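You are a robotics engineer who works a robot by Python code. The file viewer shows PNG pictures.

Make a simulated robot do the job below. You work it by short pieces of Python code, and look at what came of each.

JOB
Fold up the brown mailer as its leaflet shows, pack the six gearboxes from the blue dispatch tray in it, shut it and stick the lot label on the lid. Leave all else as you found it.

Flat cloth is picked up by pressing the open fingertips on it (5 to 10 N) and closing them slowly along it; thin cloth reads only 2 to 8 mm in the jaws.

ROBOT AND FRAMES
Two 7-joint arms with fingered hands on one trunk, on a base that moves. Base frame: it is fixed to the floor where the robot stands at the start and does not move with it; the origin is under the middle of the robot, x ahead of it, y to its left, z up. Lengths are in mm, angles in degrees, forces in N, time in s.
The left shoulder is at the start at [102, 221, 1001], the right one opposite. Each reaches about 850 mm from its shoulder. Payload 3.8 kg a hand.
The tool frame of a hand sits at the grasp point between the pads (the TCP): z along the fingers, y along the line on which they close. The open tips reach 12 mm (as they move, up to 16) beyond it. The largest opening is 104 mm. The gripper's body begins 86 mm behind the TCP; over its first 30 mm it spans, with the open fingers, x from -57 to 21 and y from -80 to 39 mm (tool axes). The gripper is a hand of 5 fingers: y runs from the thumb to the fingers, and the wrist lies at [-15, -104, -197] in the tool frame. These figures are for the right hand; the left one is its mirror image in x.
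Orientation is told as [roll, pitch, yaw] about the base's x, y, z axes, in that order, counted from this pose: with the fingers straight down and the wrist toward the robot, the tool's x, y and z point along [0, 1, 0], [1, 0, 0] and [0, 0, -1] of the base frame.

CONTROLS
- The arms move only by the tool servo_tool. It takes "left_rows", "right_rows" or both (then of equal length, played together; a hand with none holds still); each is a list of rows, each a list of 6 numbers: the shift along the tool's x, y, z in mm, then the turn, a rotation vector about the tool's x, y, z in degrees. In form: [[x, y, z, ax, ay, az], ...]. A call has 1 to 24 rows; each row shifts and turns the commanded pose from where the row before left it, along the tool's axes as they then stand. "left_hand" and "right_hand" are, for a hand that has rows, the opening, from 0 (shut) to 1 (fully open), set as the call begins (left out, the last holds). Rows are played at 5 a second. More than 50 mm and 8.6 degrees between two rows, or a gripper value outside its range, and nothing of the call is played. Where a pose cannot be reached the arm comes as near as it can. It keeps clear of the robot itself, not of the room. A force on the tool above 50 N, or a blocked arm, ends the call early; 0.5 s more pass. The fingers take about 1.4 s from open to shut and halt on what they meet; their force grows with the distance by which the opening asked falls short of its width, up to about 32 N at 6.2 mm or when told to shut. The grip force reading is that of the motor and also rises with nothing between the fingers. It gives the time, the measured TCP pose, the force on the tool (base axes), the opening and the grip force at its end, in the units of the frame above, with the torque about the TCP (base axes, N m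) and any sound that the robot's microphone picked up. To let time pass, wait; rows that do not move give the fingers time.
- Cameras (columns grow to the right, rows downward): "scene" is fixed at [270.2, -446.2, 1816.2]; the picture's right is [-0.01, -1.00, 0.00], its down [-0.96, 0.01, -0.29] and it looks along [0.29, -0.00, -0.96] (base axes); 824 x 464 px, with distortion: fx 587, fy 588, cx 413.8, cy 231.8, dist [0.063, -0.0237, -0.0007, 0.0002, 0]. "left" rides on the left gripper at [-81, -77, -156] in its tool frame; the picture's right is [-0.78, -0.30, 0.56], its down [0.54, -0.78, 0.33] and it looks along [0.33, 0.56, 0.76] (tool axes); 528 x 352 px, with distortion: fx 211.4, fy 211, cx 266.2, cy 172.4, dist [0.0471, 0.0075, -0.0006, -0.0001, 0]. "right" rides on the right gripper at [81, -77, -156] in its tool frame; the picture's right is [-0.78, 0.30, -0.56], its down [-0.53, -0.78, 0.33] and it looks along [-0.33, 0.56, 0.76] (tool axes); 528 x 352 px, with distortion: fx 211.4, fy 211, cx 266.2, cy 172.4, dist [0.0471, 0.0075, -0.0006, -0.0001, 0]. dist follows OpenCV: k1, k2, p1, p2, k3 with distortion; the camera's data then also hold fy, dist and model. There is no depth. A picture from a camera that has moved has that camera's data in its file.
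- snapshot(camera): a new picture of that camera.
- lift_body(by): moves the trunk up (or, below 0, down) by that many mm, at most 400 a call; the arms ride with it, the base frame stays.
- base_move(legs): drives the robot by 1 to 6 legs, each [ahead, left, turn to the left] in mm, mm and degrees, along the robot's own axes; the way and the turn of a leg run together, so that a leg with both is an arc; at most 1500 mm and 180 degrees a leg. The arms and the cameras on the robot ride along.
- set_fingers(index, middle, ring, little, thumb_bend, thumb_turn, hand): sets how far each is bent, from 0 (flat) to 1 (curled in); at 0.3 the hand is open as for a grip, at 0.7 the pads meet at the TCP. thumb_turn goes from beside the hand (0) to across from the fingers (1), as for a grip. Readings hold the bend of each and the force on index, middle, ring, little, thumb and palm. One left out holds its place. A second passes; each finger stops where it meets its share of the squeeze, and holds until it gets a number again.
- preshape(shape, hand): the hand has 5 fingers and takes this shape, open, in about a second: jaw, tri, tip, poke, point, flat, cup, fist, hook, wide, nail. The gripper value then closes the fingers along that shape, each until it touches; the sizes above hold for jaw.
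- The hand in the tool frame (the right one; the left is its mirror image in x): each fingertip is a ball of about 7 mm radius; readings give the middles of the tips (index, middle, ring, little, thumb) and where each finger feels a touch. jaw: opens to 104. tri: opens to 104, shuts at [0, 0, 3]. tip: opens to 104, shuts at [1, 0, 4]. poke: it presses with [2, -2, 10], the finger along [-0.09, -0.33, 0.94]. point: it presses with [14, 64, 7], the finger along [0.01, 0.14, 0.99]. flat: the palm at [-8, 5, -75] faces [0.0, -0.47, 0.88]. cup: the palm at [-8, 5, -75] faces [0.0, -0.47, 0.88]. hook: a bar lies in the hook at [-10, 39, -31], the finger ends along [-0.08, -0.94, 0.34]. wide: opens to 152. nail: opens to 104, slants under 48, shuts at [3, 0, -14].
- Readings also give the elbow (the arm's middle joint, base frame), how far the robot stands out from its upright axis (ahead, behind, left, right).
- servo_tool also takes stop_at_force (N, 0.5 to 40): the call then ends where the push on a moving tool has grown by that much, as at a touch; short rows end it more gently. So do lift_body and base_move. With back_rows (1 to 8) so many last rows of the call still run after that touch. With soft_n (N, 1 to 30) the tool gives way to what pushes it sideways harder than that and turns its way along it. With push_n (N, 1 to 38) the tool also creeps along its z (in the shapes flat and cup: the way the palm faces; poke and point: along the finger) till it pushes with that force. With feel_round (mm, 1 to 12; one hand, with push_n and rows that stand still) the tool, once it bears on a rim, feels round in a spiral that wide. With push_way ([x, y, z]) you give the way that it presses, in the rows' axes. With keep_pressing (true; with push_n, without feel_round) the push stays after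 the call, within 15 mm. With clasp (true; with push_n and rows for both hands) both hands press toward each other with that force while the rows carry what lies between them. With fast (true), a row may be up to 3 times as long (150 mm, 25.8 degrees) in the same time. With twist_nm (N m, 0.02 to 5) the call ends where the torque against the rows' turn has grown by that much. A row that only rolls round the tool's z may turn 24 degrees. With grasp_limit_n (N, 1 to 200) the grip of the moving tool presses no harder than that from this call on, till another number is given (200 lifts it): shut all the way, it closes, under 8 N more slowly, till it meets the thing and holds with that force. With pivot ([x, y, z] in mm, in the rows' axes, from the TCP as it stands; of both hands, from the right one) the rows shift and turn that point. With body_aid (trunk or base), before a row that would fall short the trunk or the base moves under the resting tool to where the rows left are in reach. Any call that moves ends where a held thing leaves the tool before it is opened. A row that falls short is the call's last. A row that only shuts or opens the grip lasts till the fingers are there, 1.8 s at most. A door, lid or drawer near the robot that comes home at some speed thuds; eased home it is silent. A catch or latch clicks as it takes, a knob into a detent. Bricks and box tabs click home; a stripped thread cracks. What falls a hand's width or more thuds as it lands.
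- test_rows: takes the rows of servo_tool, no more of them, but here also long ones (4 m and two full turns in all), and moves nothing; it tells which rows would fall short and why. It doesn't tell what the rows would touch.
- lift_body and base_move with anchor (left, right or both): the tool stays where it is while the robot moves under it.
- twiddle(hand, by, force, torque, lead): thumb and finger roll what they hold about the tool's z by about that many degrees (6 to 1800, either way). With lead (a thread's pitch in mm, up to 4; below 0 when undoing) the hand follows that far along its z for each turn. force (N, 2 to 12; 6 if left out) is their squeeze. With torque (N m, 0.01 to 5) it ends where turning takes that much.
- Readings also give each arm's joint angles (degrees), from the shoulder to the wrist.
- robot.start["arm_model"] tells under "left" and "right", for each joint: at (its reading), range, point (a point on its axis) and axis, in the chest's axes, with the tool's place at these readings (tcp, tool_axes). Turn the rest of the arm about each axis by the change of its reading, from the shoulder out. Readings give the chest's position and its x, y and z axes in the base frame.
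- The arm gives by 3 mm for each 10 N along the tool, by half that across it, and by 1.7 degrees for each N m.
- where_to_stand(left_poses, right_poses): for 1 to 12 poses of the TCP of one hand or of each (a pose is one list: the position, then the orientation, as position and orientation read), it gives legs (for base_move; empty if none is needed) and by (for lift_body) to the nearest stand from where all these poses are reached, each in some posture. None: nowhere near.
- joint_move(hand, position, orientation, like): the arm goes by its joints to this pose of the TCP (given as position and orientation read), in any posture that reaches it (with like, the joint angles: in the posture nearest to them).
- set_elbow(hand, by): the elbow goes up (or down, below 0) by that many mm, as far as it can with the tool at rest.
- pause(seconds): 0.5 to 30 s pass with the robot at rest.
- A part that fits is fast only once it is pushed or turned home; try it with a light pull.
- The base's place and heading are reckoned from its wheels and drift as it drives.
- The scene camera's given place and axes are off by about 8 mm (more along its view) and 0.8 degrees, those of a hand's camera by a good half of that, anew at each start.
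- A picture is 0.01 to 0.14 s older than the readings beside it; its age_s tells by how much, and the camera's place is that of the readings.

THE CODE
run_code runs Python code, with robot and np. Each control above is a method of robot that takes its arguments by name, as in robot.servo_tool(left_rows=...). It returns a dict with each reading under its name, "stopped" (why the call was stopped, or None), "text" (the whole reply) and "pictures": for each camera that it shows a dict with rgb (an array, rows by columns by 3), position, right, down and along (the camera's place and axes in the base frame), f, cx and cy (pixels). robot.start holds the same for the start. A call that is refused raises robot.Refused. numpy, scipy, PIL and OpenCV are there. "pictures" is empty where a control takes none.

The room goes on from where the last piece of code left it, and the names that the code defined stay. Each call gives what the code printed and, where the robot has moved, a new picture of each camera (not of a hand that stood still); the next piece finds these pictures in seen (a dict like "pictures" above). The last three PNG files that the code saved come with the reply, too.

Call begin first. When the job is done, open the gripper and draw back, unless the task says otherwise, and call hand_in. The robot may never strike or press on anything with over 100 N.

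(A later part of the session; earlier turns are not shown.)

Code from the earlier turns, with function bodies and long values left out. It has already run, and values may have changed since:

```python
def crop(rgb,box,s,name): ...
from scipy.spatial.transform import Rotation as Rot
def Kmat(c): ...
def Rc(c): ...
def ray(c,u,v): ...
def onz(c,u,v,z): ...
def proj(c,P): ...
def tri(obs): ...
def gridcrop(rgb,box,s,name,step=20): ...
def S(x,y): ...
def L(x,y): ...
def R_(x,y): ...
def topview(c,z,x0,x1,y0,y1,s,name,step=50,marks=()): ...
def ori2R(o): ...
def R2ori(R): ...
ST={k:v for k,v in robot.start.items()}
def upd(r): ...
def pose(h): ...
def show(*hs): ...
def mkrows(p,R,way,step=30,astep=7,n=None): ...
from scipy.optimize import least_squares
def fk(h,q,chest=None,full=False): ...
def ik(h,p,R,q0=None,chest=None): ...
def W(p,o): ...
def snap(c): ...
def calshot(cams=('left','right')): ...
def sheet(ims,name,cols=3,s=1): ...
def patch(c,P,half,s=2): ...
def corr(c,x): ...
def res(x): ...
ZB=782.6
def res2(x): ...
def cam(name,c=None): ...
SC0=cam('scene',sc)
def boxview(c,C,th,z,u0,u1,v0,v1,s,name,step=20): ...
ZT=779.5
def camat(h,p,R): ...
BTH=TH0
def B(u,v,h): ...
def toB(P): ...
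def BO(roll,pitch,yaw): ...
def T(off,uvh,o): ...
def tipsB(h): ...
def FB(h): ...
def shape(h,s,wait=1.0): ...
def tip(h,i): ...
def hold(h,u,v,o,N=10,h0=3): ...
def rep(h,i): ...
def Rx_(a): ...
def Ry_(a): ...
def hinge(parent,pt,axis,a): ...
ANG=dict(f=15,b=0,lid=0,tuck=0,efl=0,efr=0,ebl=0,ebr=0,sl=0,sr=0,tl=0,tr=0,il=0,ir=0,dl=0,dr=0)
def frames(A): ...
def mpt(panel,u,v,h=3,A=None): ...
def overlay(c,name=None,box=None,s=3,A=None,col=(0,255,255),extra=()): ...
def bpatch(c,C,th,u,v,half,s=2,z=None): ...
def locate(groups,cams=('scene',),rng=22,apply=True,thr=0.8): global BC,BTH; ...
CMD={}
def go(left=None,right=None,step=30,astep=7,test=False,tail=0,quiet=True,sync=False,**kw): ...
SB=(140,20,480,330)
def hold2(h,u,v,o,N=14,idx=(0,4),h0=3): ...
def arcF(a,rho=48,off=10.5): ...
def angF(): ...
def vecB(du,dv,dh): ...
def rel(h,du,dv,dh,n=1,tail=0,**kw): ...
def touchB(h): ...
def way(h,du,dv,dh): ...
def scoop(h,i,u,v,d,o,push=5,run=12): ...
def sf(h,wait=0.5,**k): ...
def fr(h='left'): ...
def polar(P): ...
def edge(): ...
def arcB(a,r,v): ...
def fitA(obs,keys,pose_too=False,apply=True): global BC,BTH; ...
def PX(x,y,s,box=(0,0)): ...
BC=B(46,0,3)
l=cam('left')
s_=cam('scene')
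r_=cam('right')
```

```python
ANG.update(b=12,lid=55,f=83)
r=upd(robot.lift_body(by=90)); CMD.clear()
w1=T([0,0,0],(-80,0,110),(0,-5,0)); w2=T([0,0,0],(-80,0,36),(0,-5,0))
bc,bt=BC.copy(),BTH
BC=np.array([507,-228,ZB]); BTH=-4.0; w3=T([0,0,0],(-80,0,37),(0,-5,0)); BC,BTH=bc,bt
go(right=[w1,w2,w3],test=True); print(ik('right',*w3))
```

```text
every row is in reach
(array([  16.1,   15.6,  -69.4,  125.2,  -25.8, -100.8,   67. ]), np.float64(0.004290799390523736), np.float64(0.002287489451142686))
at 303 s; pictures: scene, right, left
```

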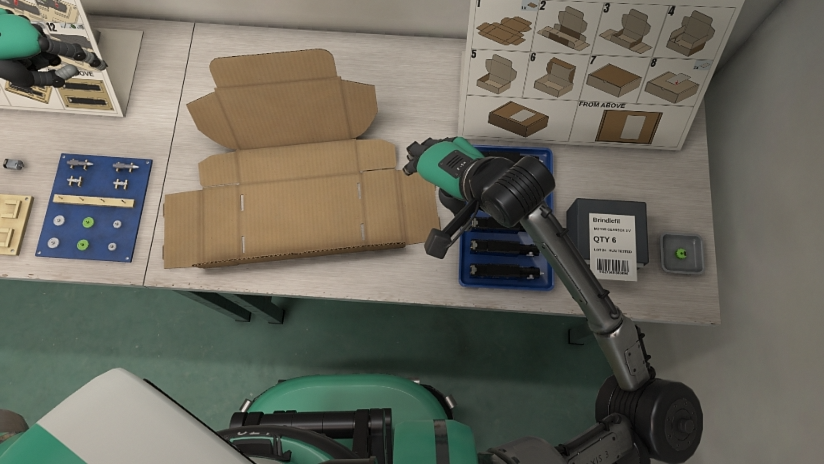

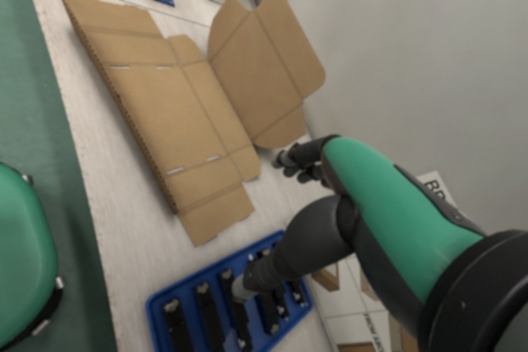

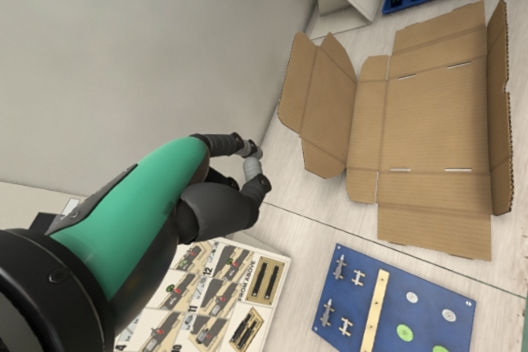

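```python
go(right=w1,right_hand=0.55)
go(right=w2,step=15,stop_at_force=5)
upd(robot.servo_tool(right_rows=[[0]*6]*8,right_hand=0.0,grasp_limit_n=10)); fr('right'); print(ST['right_width'])
go(right=w3,step=8,astep=2,tail=1,stop_at_force=10); fr('right')
BC=np.array([507,-228,ZB]); BTH=-4.0
locate(['slot','sl','sr'],cams=('scene','left'))
overlay(cam('scene'),'s.png',(140,60,480,370)); overlay(cam('left'),'l.png',None,2);
```

```text
[[6.0, 3.9, 4.5], [-11.4, 4.6, 3.0], [-27.2, 3.3, 1.1], [-43.4, 2.3, -12.1], [0.0, -9.3, 2.3]] [0.7, 0.71, 0.71, 0.72, 0.7, 1.0] [6.8, 0.7, 1.9, 0.8, 10.3, 0.0] [-0.3 -0.2  0.2] [[6.3, -0.6, 4.8], [-9.8, -1.1, 3.7], [-27.4, -1.8, 1.5], [-42.8, -2.5, -13.2], [-0.4, -4.2, 3.1]]
0.0
[[7.0, 4.6, 4.8], [-11.4, 4.6, 1.9], [-27.2, 3.3, 1.1], [-43.4, 2.3, -12.1], [0.0, -9.3, 2.3]] [0.68, 0.71, 0.71, 0.72, 0.7, 1.0] [7.4, 0.6, 1.6, 0.5, 10.2, 0.0] [-0.4  0.5 -0.2] [[6.9, 1.0, 5.1], [-10.4, -1.6, 2.4], [-27.2, -2.2, 1.4], [-42.8, -4.0, -11.4], [0.4, -4.0, 2.8]]
box [ 505.  -233.5  782.5] -7.3 n 7 res [0.5 0.8 1.4 0.8 1.8 1.7 0.9]
at 317 s; pictures: scene, right, s.png, l.png
```

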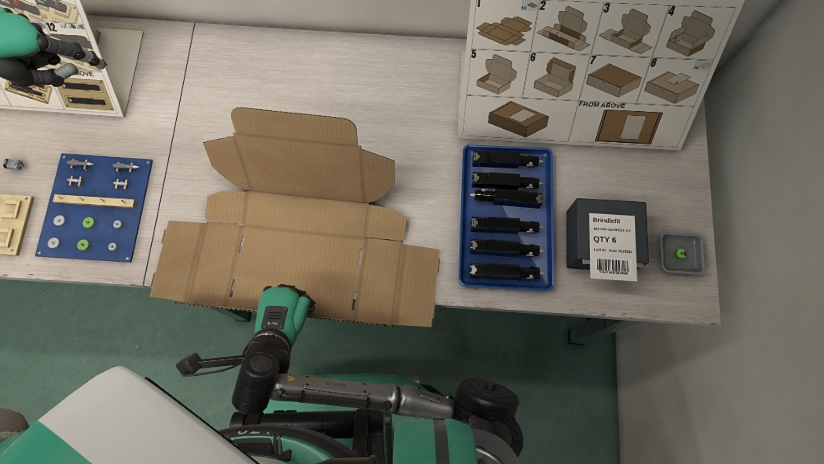

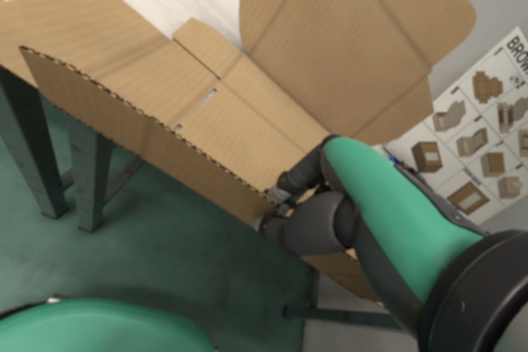

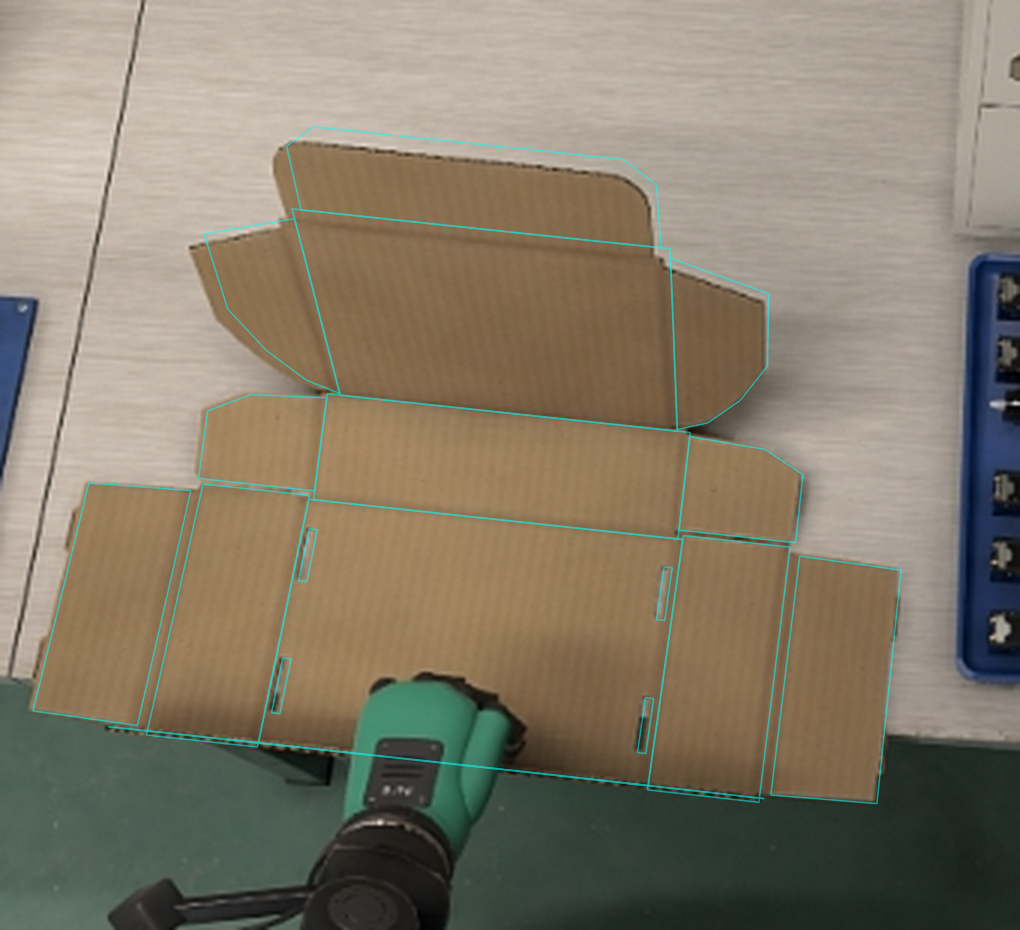

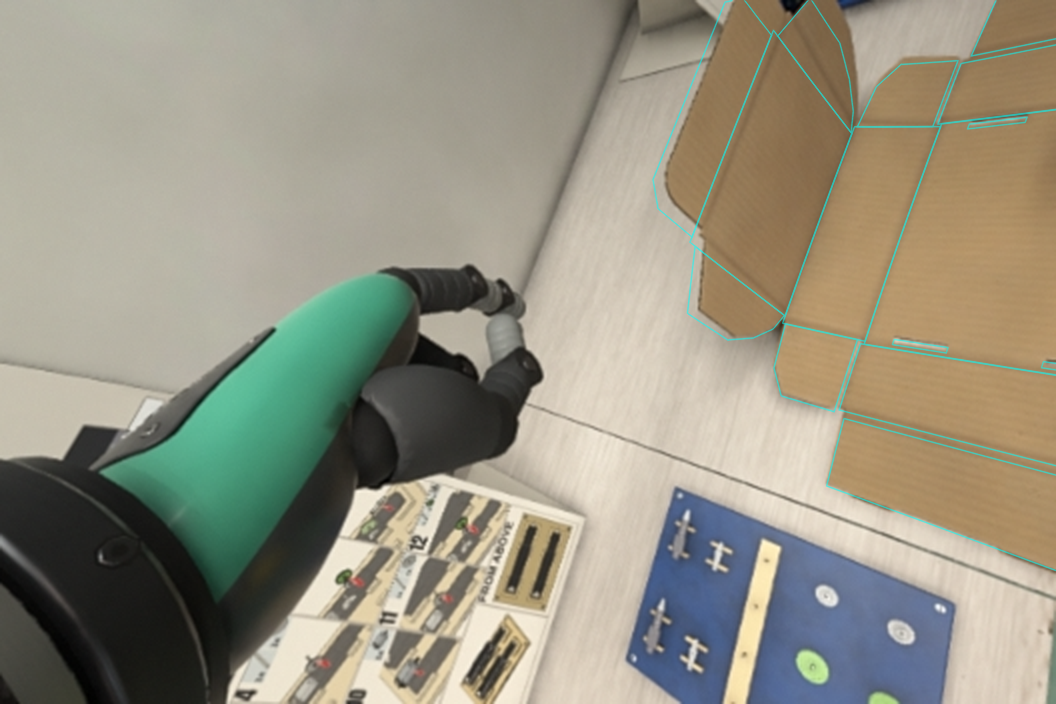

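```python
def moveblank(h,x,y,th,**kw):
    global BC,BTH
    p,R=pose(h); Rz=Rot.from_euler('z',th-BTH,degrees=True).as_matrix(); N=np.array([x,y,ZB])
    go(**{h:(N+Rz@(p-BC),Rz@R)},step=8,astep=2,tail=1,stop_at_force=10,sync=True); BC=N; BTH=th
moveblank('right',540,-232,0)
upd(robot.servo_tool(right_rows=[[0]*6]*6,right_hand=0.5))
rel('right',0,0,75,4)
go(right=T([3,0,2],(-20,-20,130),(0,-2.5,86)),right_hand=1.0,grasp_limit_n=200)
locate(['slot','sl','sr'],cams=('scene','left'))
hold2('right',-24,-10,(0,-2.5,88),N=26)
locate(['slot','sl','sr'],cams=('scene','left'))
print(tipsB('right'))
overlay(cam('scene'),'s.png',(140,60,480,370)); overlay(cam('left'),'l.png',None,2);
```

```text
box [ 537.8 -233.1  782.5] -0.7 n 6 res [4.  0.9 1.  0.7 2.3 3.9]
STOPPED: stopped in row 6 (right hand): the force on the tool changed by as much as was asked; the commanded pose now lies on the row's line, as far along as the tool got
hold right [[-24.5  50.9  11. ]
 [-22.1 -69.2   8.5]] [-2.  -3.2 27.6] [0.0, 12.5, 0.0, 0.0, 14.7, 0.0]
box [ 537.3 -233.2  782.5] -0.64 n 6 res [1.  3.5 1.2 1.1 3.2 3.6]
[[-24.   50.9  11. ]
 [ -5.8  50.1  10.4]
 [  9.5  50.5  14.6]
 [ 24.8  46.6  33.7]
 [-21.7 -69.1   8.5]]
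at 331 s; pictures: scene, right, s.png, l.png
```

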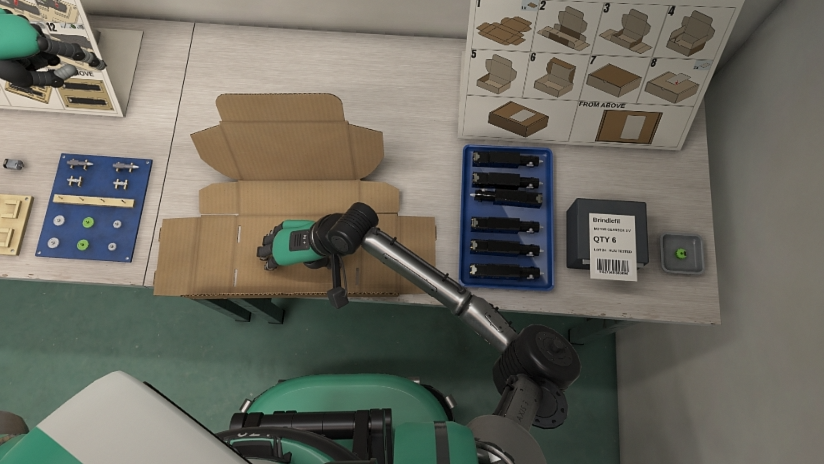

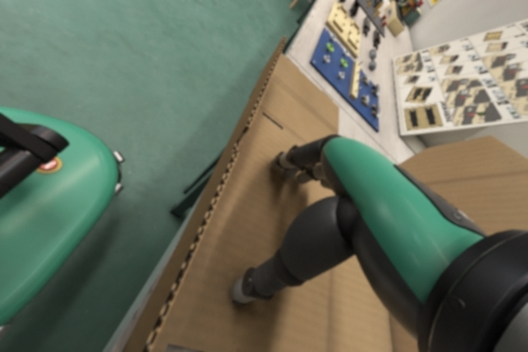

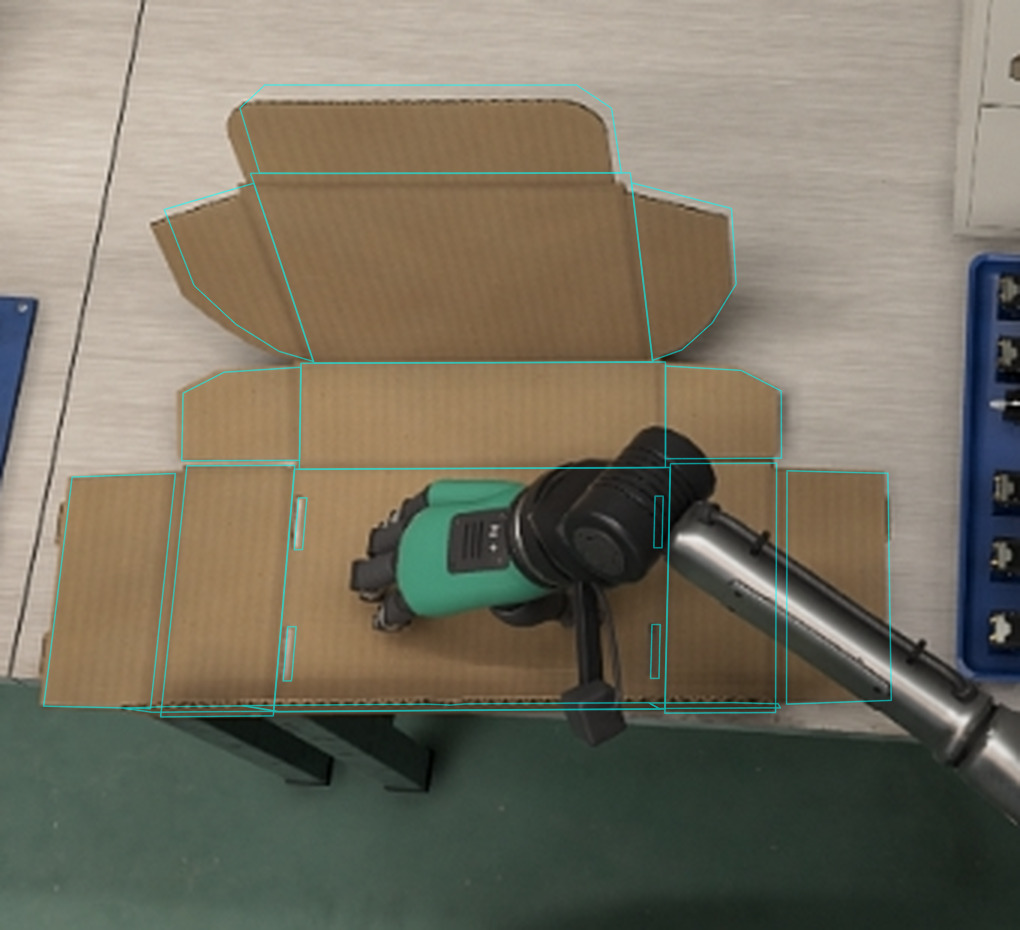

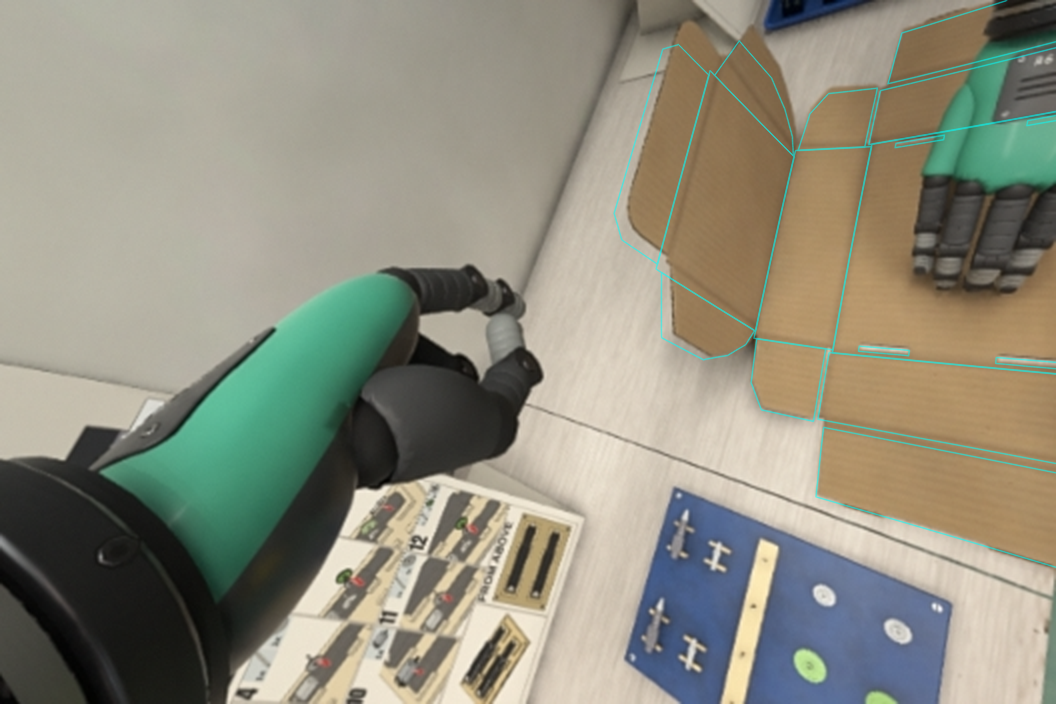

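```python
rel('right',0,0,20,4); rel('right',0,0,100,4)
r=upd(robot.lift_body(by=-100)); CMD.clear(); show(); print(ST['chest position'])
hold2('right',-24,-10,(0,-2.2,88),N=26)
locate(['slot','sl','sr'])
oB=(-20,0,-85)
def arcK(a,rho,off,v):
    a=np.radians(a); return (75.5+rho*np.cos(a)+off*np.sin(a),v,1.5+rho*np.sin(a)-off*np.cos(a))
ws=[T(tip('left',0),(190,190,120),oB),T(tip('left',0),(180,75,20),oB),T(tip('left',0),(152,75,10),oB),T(tip('left',0),arcK(60,55,10,75),oB),T(tip('left',0),arcK(125,52,10,75),oB)]
go(left=ws,test=True)
for w in ws: print(ik('left',*w)[:2],w[0])
```

```text
left p [ 700.4   39.8 1001.8] o [  0.4  -0.2 -49.5] F [ 0.1  0.4 -0.2] w 0.0 ff [0.1, 0.1, 0.0, 0.0, 0.1, 0.1] q [70, 40, -11, 86, 71, -105, -28]
right p [ 517.2 -244.4  798.9] o [-0.1 -2.3 87.1] F [ 0.5 -0.8  0.5] w 97.1 ff [0.1, 0.0, 0.0, 0.1, 0.0, 0.0] q [50, 33, -49, 120, 69, -77, -23]
[157.2, -258.0, 1081.9]
STOPPED: stopped in row 6 (right hand): the force on the tool changed by as much as was asked; the commanded pose now lies on the row's line, as far along as the tool got
hold right [[-26.1  52.   11.1]
 [-22.9 -65.6  10.7]] [ 0.6  0.7 25.8] [0.0, 8.1, 0.1, 0.1, 18.0, 0.0]
box [ 537.9 -232.2  782.5] -0.63 n 3 res [0.5 3.5 0.2]
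left hand would fall short: row 2, 3 (row 2: the arm is stretched; short by 13.0 mm and 5.0 degrees; another posture of the arm reaches the last pose; with body_aid the robot looks for a place from which the rows are in reach)
(array([  99.7,   19.8,  -48.8,   11. ,   87.4, -110.6,  -81.5]), np.float64(6.785917676289452)) [738.1  19.3 894.5]
(array([  80.3,   11.4,  -24.6,   28.2,   67.2, -104.4,  -71.5]), np.float64(0.011144648440273137)) [726.8 -95.6 794.5]
(array([  69.3,   17. ,  -24.7,   48.3,   72. , -106. ,  -63.1]), np.float64(0.003509515742326637)) [698.8 -95.2 784.5]
(array([  61.7,   22.8,  -22.8,   69. ,   78.1, -109.7,  -51.4]), np.float64(0.0011126423420290878)) [658.5 -94.8 818.6]
(array([  51.2,   29. ,  -20. ,   88.1,   83.6, -109.7,  -42.7]), np.float64(0.0002890843652882766)) [600.7 -94.2 824.3]
at 342 s; pictures: scene, right, left
```

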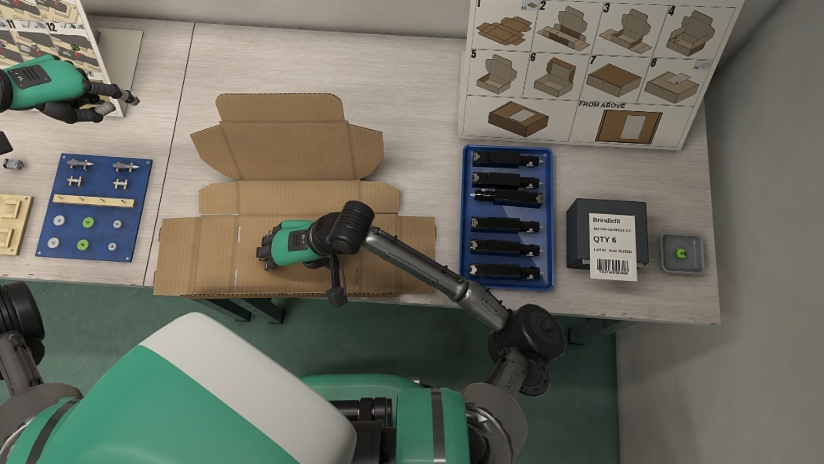

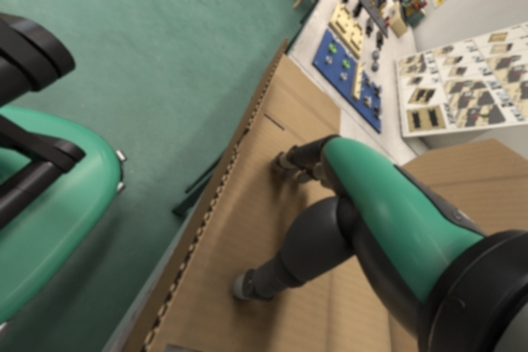

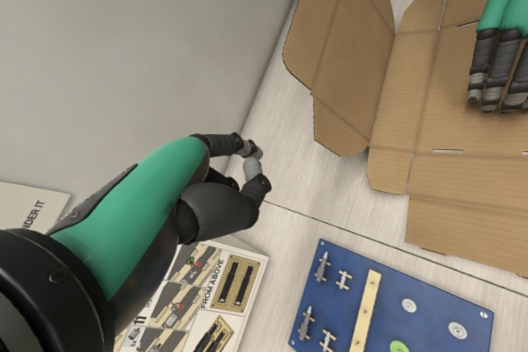

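```python
print('left leaflet corner',onz(SC0,122,117,ZT))
ws=[T(tip('left',0),(160,205,100),(-15,0,-62)),T(tip('left',0),(166,180,24),(-20,0,-72)),T(tip('left',0),(167,125,20),(-20,0,-80)),T(tip('left',0),(160,78,12),oB)]
go(left=ws,test=True)
go(left=ws[0]); go(left=ws[1:],step=10,astep=3,stop_at_force=3,tail=1); rep('left',0)
overlay(cam('left'),'l.png',None,2);
```

```text
left leaflet corner [818.8 117.  779.5]
every row is in reach
left tip [160.8  77.1  13.4] F [-0.3 -0.1  0.4] ff [0.0, 0.1, 0.0, 0.0, 0.0, 0.0] other F [ 1.  -1.2 25.9]
at 354 s; pictures: scene, left, l.png
```

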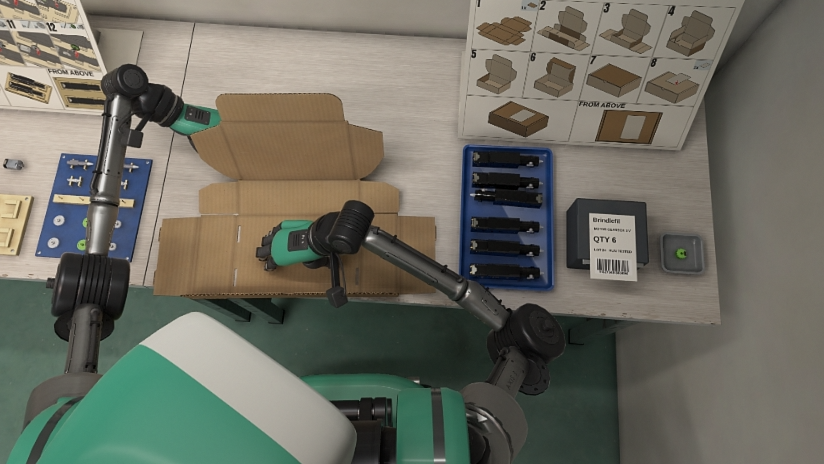

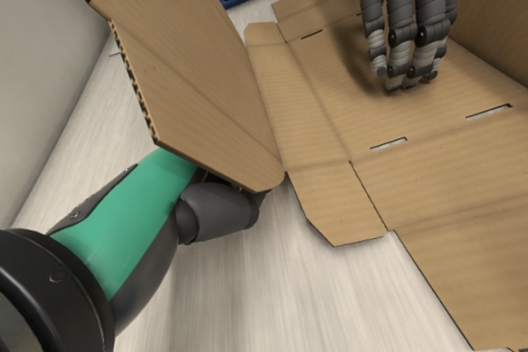

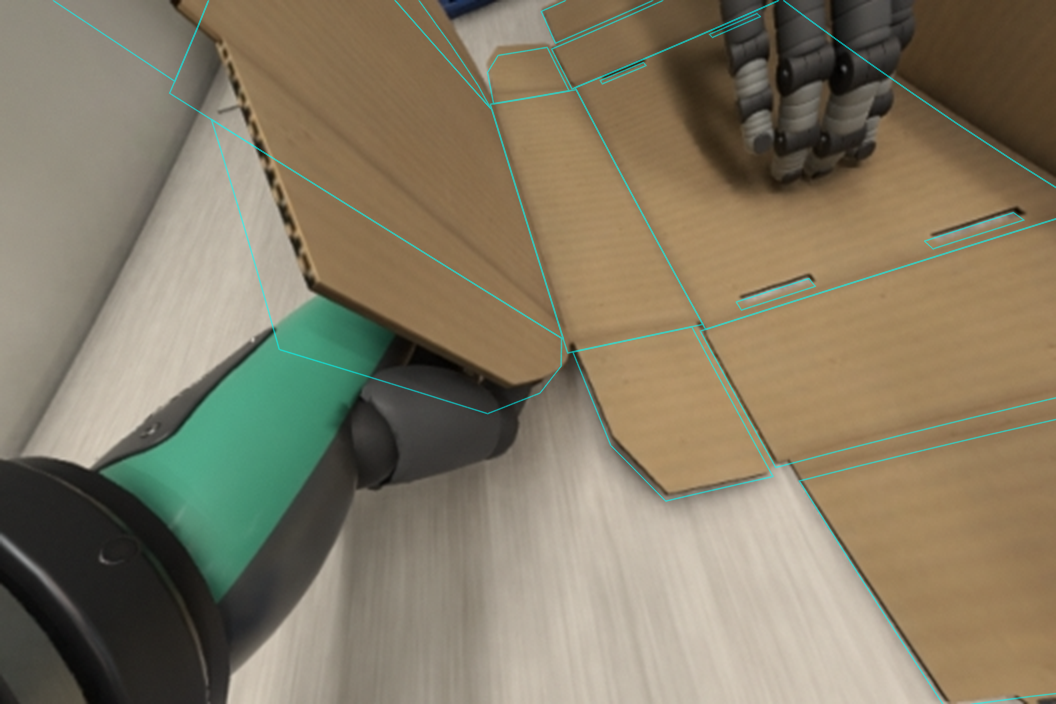

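```python
ANG['lid']=60
for q in [(150,78,10),(143,78,11),arcK(22,65,10,78),arcK(32,63,10,78),arcK(45,60,10,78),arcK(60,57,10,78)]:
    r=go(left=T(tip('left',0),q,oB),step=3,stop_at_force=12,tail=1); rep('left',0); print('   ',touchB('left'))
    if r['stopped']: break
locate(['slot','sl','sr'])
overlay(cam('left'),'l.png',None,2,A=dict(b=62,lid=45));
```

```text
left tip [150.4  76.3  12.5] F [0.4 0.1 0.3] ff [0.0, 0.1, 0.1, 0.0, 0.5, 0.0] other F [ 0.  -0.1 26.4]
    [[148.9, 121.3, 1.7], None, None, None, None]
left tip [143.6  76.4  12.1] F [3.9 0.2 0.5] ff [0.0, 0.1, 0.1, 0.0, 2.8, 0.0] other F [ 0.   0.  26.4]
    [None, None, None, None, [139.9, 108.5, 40.4]]
left tip [140.5  77.1  18.1] F [ 4.1 -0.4 -0.7] ff [0.0, 0.0, 0.0, 0.0, 3.7, 0.0] other F [-0.8 -1.5 26.8]
    [None, None, None, None, [136.7, 108.3, 42.2]]
left tip [135.1  75.7  26.4] F [ 3.7 -0.3 -0.8] ff [0.0, 0.0, 0.0, 0.0, 2.7, 0.0] other F [-0.2 -1.3 27. ]
    [None, None, None, None, [130.1, 110.1, 48.0]]
left tip [127.9  77.4  37.2] F [ 3.4  0.4 -0.8] ff [2.3, 0.0, 0.0, 0.0, 1.9, 0.0] other F [ 0.2 -1.4 26.1]
    [[125.2, 78.6, 45.5], None, None, None, [122.1, 109.8, 60.0]]
left tip [114.5  77.8  45.8] F [ 3.8  1.  -0.6] ff [4.4, 0.1, 0.0, 0.0, 0.0, 0.0] other F [-0.4  0.2 26.2]
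    [[111.6, 79.9, 54.0], None, None, None, None]
box [ 539.8 -231.8  782.5] -1.09 n 2 res [0.6 0.6]
at 367 s; pictures: scene, left, l.png
```

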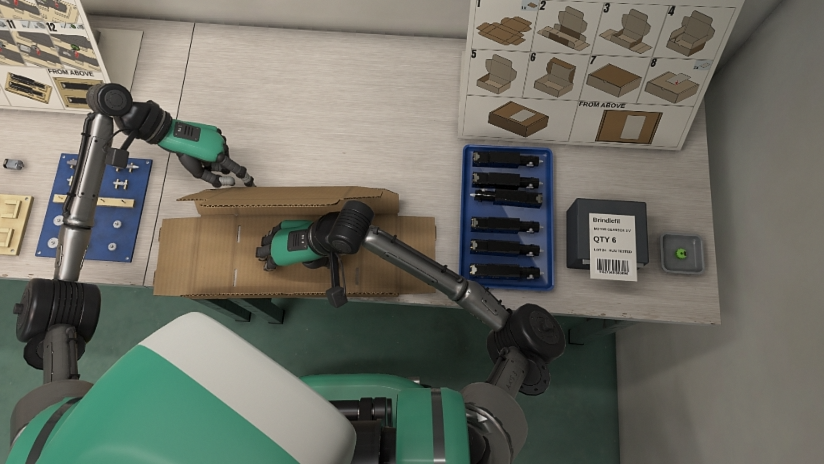

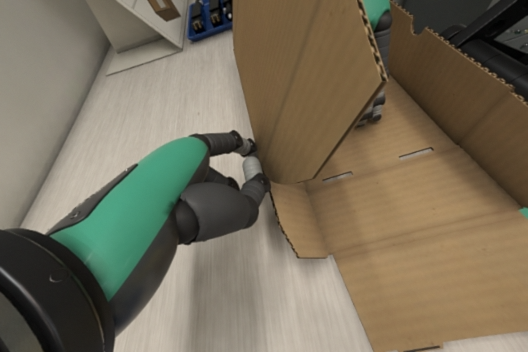

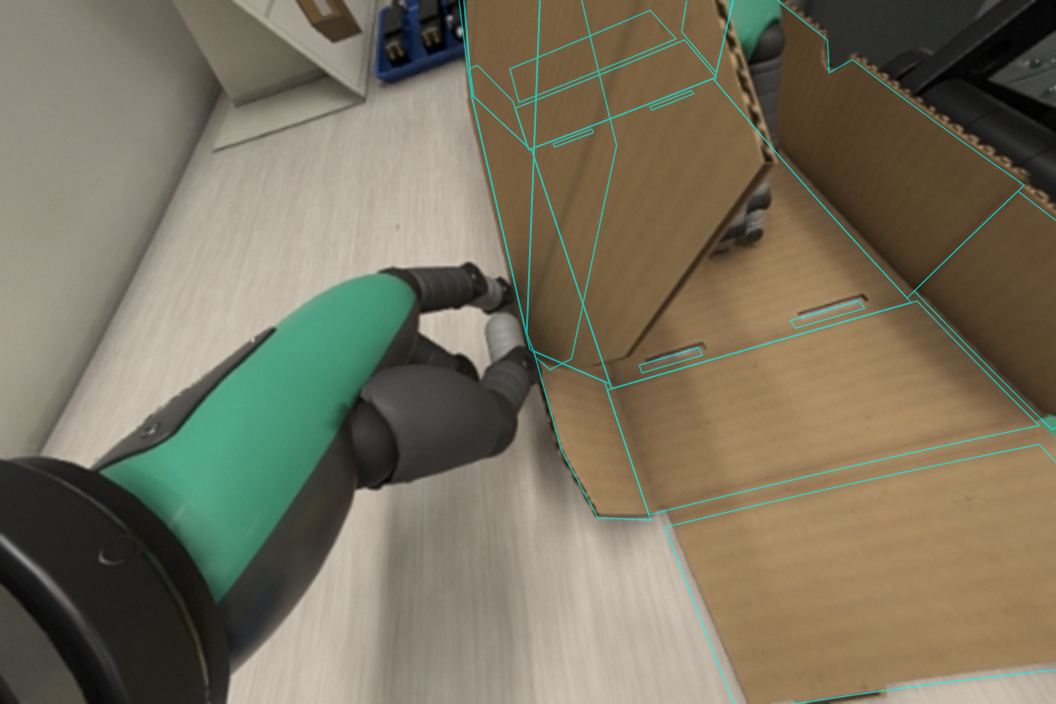

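```python
BC=np.array([538.3,-232.5,ZB]); BTH=-0.8
def angK():
    t=tipsB('left')[0]; x,y=t[0]-75.5,t[2]-1.5; r=np.hypot(x,y); return round(np.degrees(np.arctan2(y,x)+np.arcsin(9/r)),1)
for a in (75,90,103,114):
    r=go(left=T(tip('left',0),arcK(a,53,10,78),oB),step=3,stop_at_force=14,tail=1); print(a,angK(),end=' '); rep('left',0); print('   ',touchB('left'),ST['right_finger forces'])
    if r['stopped']: break
overlay(cam('left'),'l.png',None,2,A=dict(b=angK(),lid=-10));
```

```text
75 70.6 left tip [102.9  78.9  52.2] F [5.8 0.1 1.1] ff [4.7, 0.1, 0.0, 0.0, 0.0, 0.0] other F [-0.4 -1.1 26.8]
    [[99.9, 78.9, 59.6], None, None, None, None] [0.0, 9.1, 0.1, 0.0, 17.6, 0.0]
90 85.0 left tip [89.1 79.6 54.3] F [7.6 1.1 0.1] ff [7.9, 0.0, 0.0, 0.0, 0.0, 0.1] other F [-1.3 -1.3 27.2]
    [[85.2, 74.4, 51.4], None, None, None, None] [0.0, 9.6, 0.1, 0.0, 17.1, 0.1]
103 98.1 left tip [76.8 77.7 56.3] F [ 7.6  1.4 -1.2] ff [7.6, 0.1, 0.0, 0.1, 0.0, 0.0] other F [-0.5 -0.9 27.1]
    [[72.4, 72.4, 53.1], None, None, None, None] [0.0, 9.4, 0.0, 0.0, 16.9, 0.0]
114 108.9 left tip [66.8 79.  54.6] F [ 8.   2.5 -0.9] ff [7.1, 0.0, 0.1, 0.0, 0.0, 0.0] other F [-1.4 -1.7 25.7]
    [[62.8, 73.2, 51.4], None, None, None, None] [0.0, 9.6, 0.0, 0.0, 16.8, 0.1]
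at 376 s; pictures: scene, left, l.png
```

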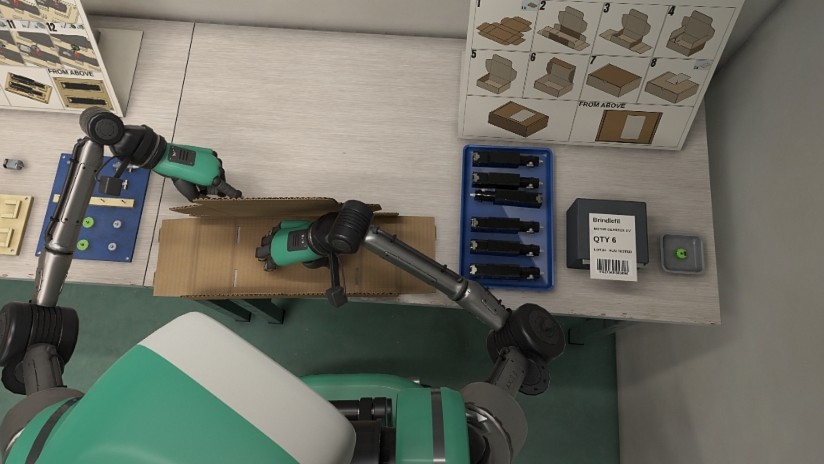

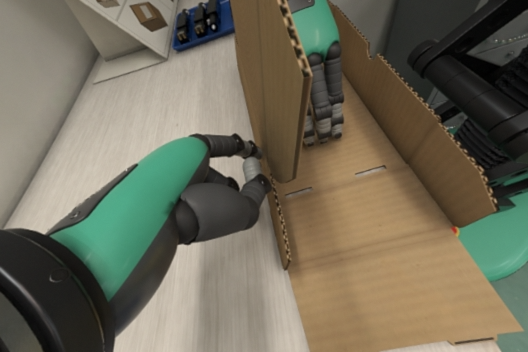

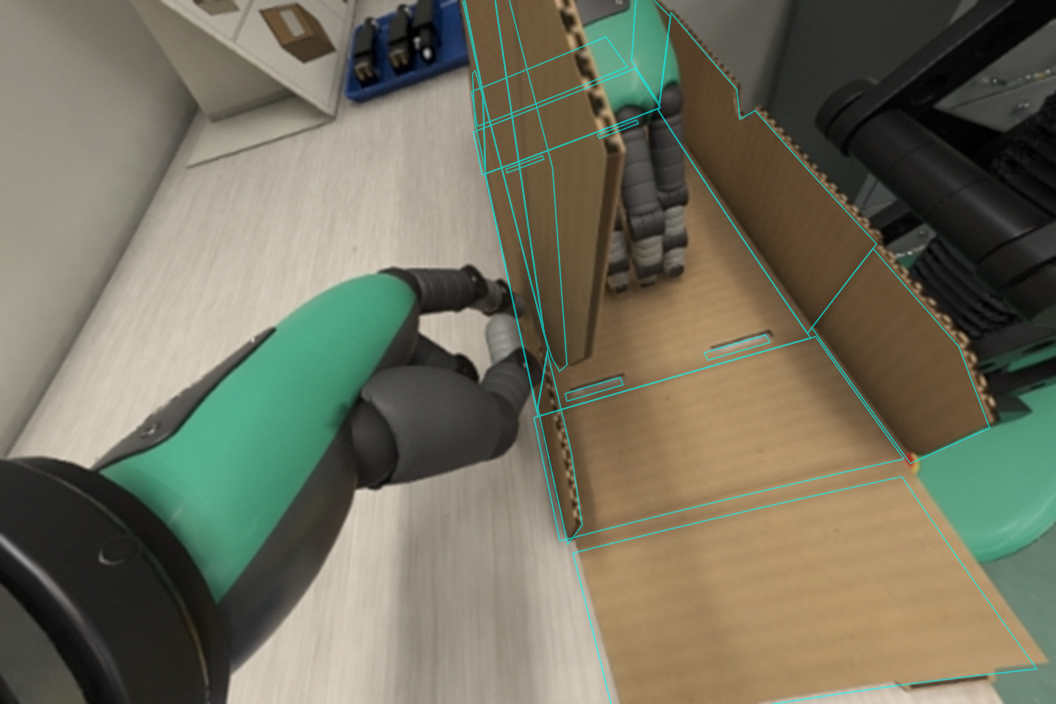

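```python
for a in (123,131):
    r=go(left=T(tip('left',0),arcK(a,52,10,78),oB),step=3,stop_at_force=14,tail=3); print(a,angK(),end=' '); rep('left',0); print('   ',touchB('left'),ST['right_finger forces'])
    if r['stopped']: break
overlay(cam('left'),'l0.png',None,2,A=dict(b=angK(),lid=-25))
go(left=[T(tip('left',0),arcK(a,53,10,78),oB) for a in (115,100,85,70)],step=5,tail=2); rep('left',0)
ANG.update(b=90,lid=5)
overlay(cam('left'),'l.png',None,2);
```

```text
123 116.2 left tip [59.6 76.1 54.2] F [6.2 0.6 2.2] ff [6.5, 0.0, 0.0, 0.0, 0.0, 0.1] other F [-1.2 -0.2 26.1]
    [[54.3, 70.7, 51.2], None, None, None, None] [0.1, 9.0, 0.0, 0.0, 17.5, 0.1]
  off target left [ 3.2 -1.2  2.8] 1.4
131 124.3 left tip [53.8 77.1 49.3] F [ 8.1 -1.4  3. ] ff [7.8, 0.1, 0.0, 0.0, 0.0, 0.0] other F [-2.1  0.1 27. ]
    [[49.0, 71.2, 46.5], None, None, None, None] [0.0, 8.8, 0.1, 0.0, 18.2, 0.2]
left tip [103.9  78.9  49.4] F [-0.3 -0.3 -0.2] ff [0.0, 0.0, 0.0, 0.1, 0.0, 0.0] other F [-0.5 -0.5 26.1]
at 386 s; pictures: scene, left, l0.png, l.png
```

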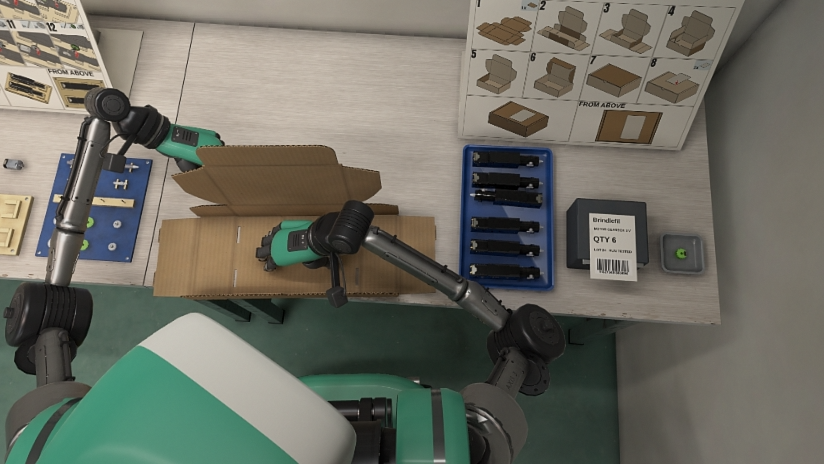

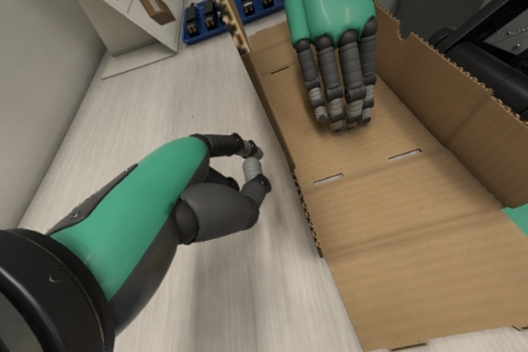

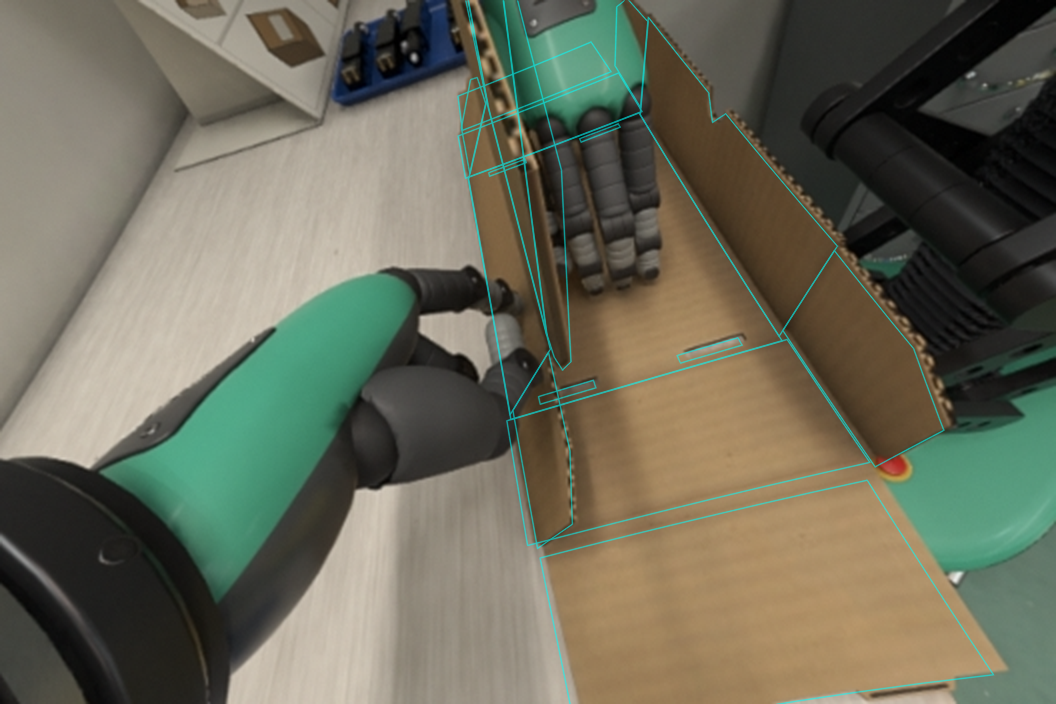

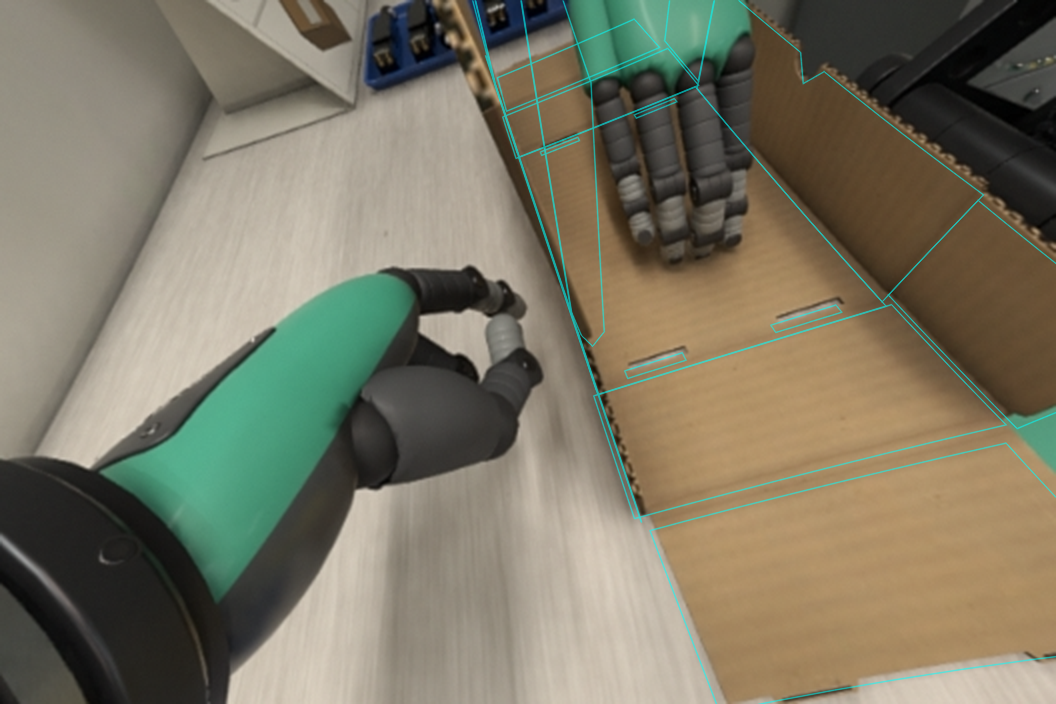

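```python
ANG.update(b=90,lid=-8)
go(left=[T(tip('left',0),(115,130,52),oB),T(tip('left',0),(115,200,70),(-15,0,-80)),T(tip('left',0),(40,215,110),(0,0,-80))],step=15,stop_at_force=4)
rel('right',0,0,20,4); 
r=upd(robot.lift_body(by=100)); CMD.clear(); show(); print(ST['chest position'])
locate(['slot','sl','sr'],cams=('scene','left'))
hold2('right',0,-35,(0,-1.8,88),N=22)
oF=(15,0,-88)
def arcFw(a,rho,v,off=10):
    a=np.radians(a); return (-75.5-rho*np.cos(a)-off*np.sin(a),v,1.5+rho*np.sin(a)-off*np.cos(a))
ws=[T(tip('left',0),(-108,110,110),oF),T(tip('left',0),(-108,80,54),oF),T(tip('left',0),arcFw(126,54,80),oF)]
go(left=ws,test=True)
overlay(cam('scene'),'s.png',(140,100,480,370)); overlay(cam('left'),'l.png',None,2);
```

```text
left p [585.3  45.8 986.8] o [ -0.2  -0.1 -80.7] F [-1.1  0.1 -0.6] w 0.3 ff [0.0, 0.0, 0.0, 0.0, 0.0, 0.0] q [40, 54, -13, 95, 95, -98, -57]
right p [ 516.8 -242.   898.3] o [ 0.3 -2.1 87.7] F [-0.2 -1.5  0.8] w 102.3 ff [0.0, 0.0, 0.0, 0.0, 0.0, 0.1] q [46, 31, -50, 112, 71, -76, -28]
[122.2, -257.0, 1186.9]
box [ 537.3 -233.   782.5] -0.54 n 6 res [2.5 1.7 4.  0.9 3.5 1.5]
STOPPED: stopped in row 6 (right hand): the force on the tool changed by as much as was asked; the commanded pose now lies on the row's line, as far along as the tool got
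hold right [[ -1.2  25.6  10.3]
 [  0.8 -94.3   8.6]] [-2.5 -4.1 22.8] [0.0, 11.5, 0.1, 0.0, 11.5, 0.0]
every row is in reach
at 407 s; pictures: scene, right, left, s.png, l.png
```

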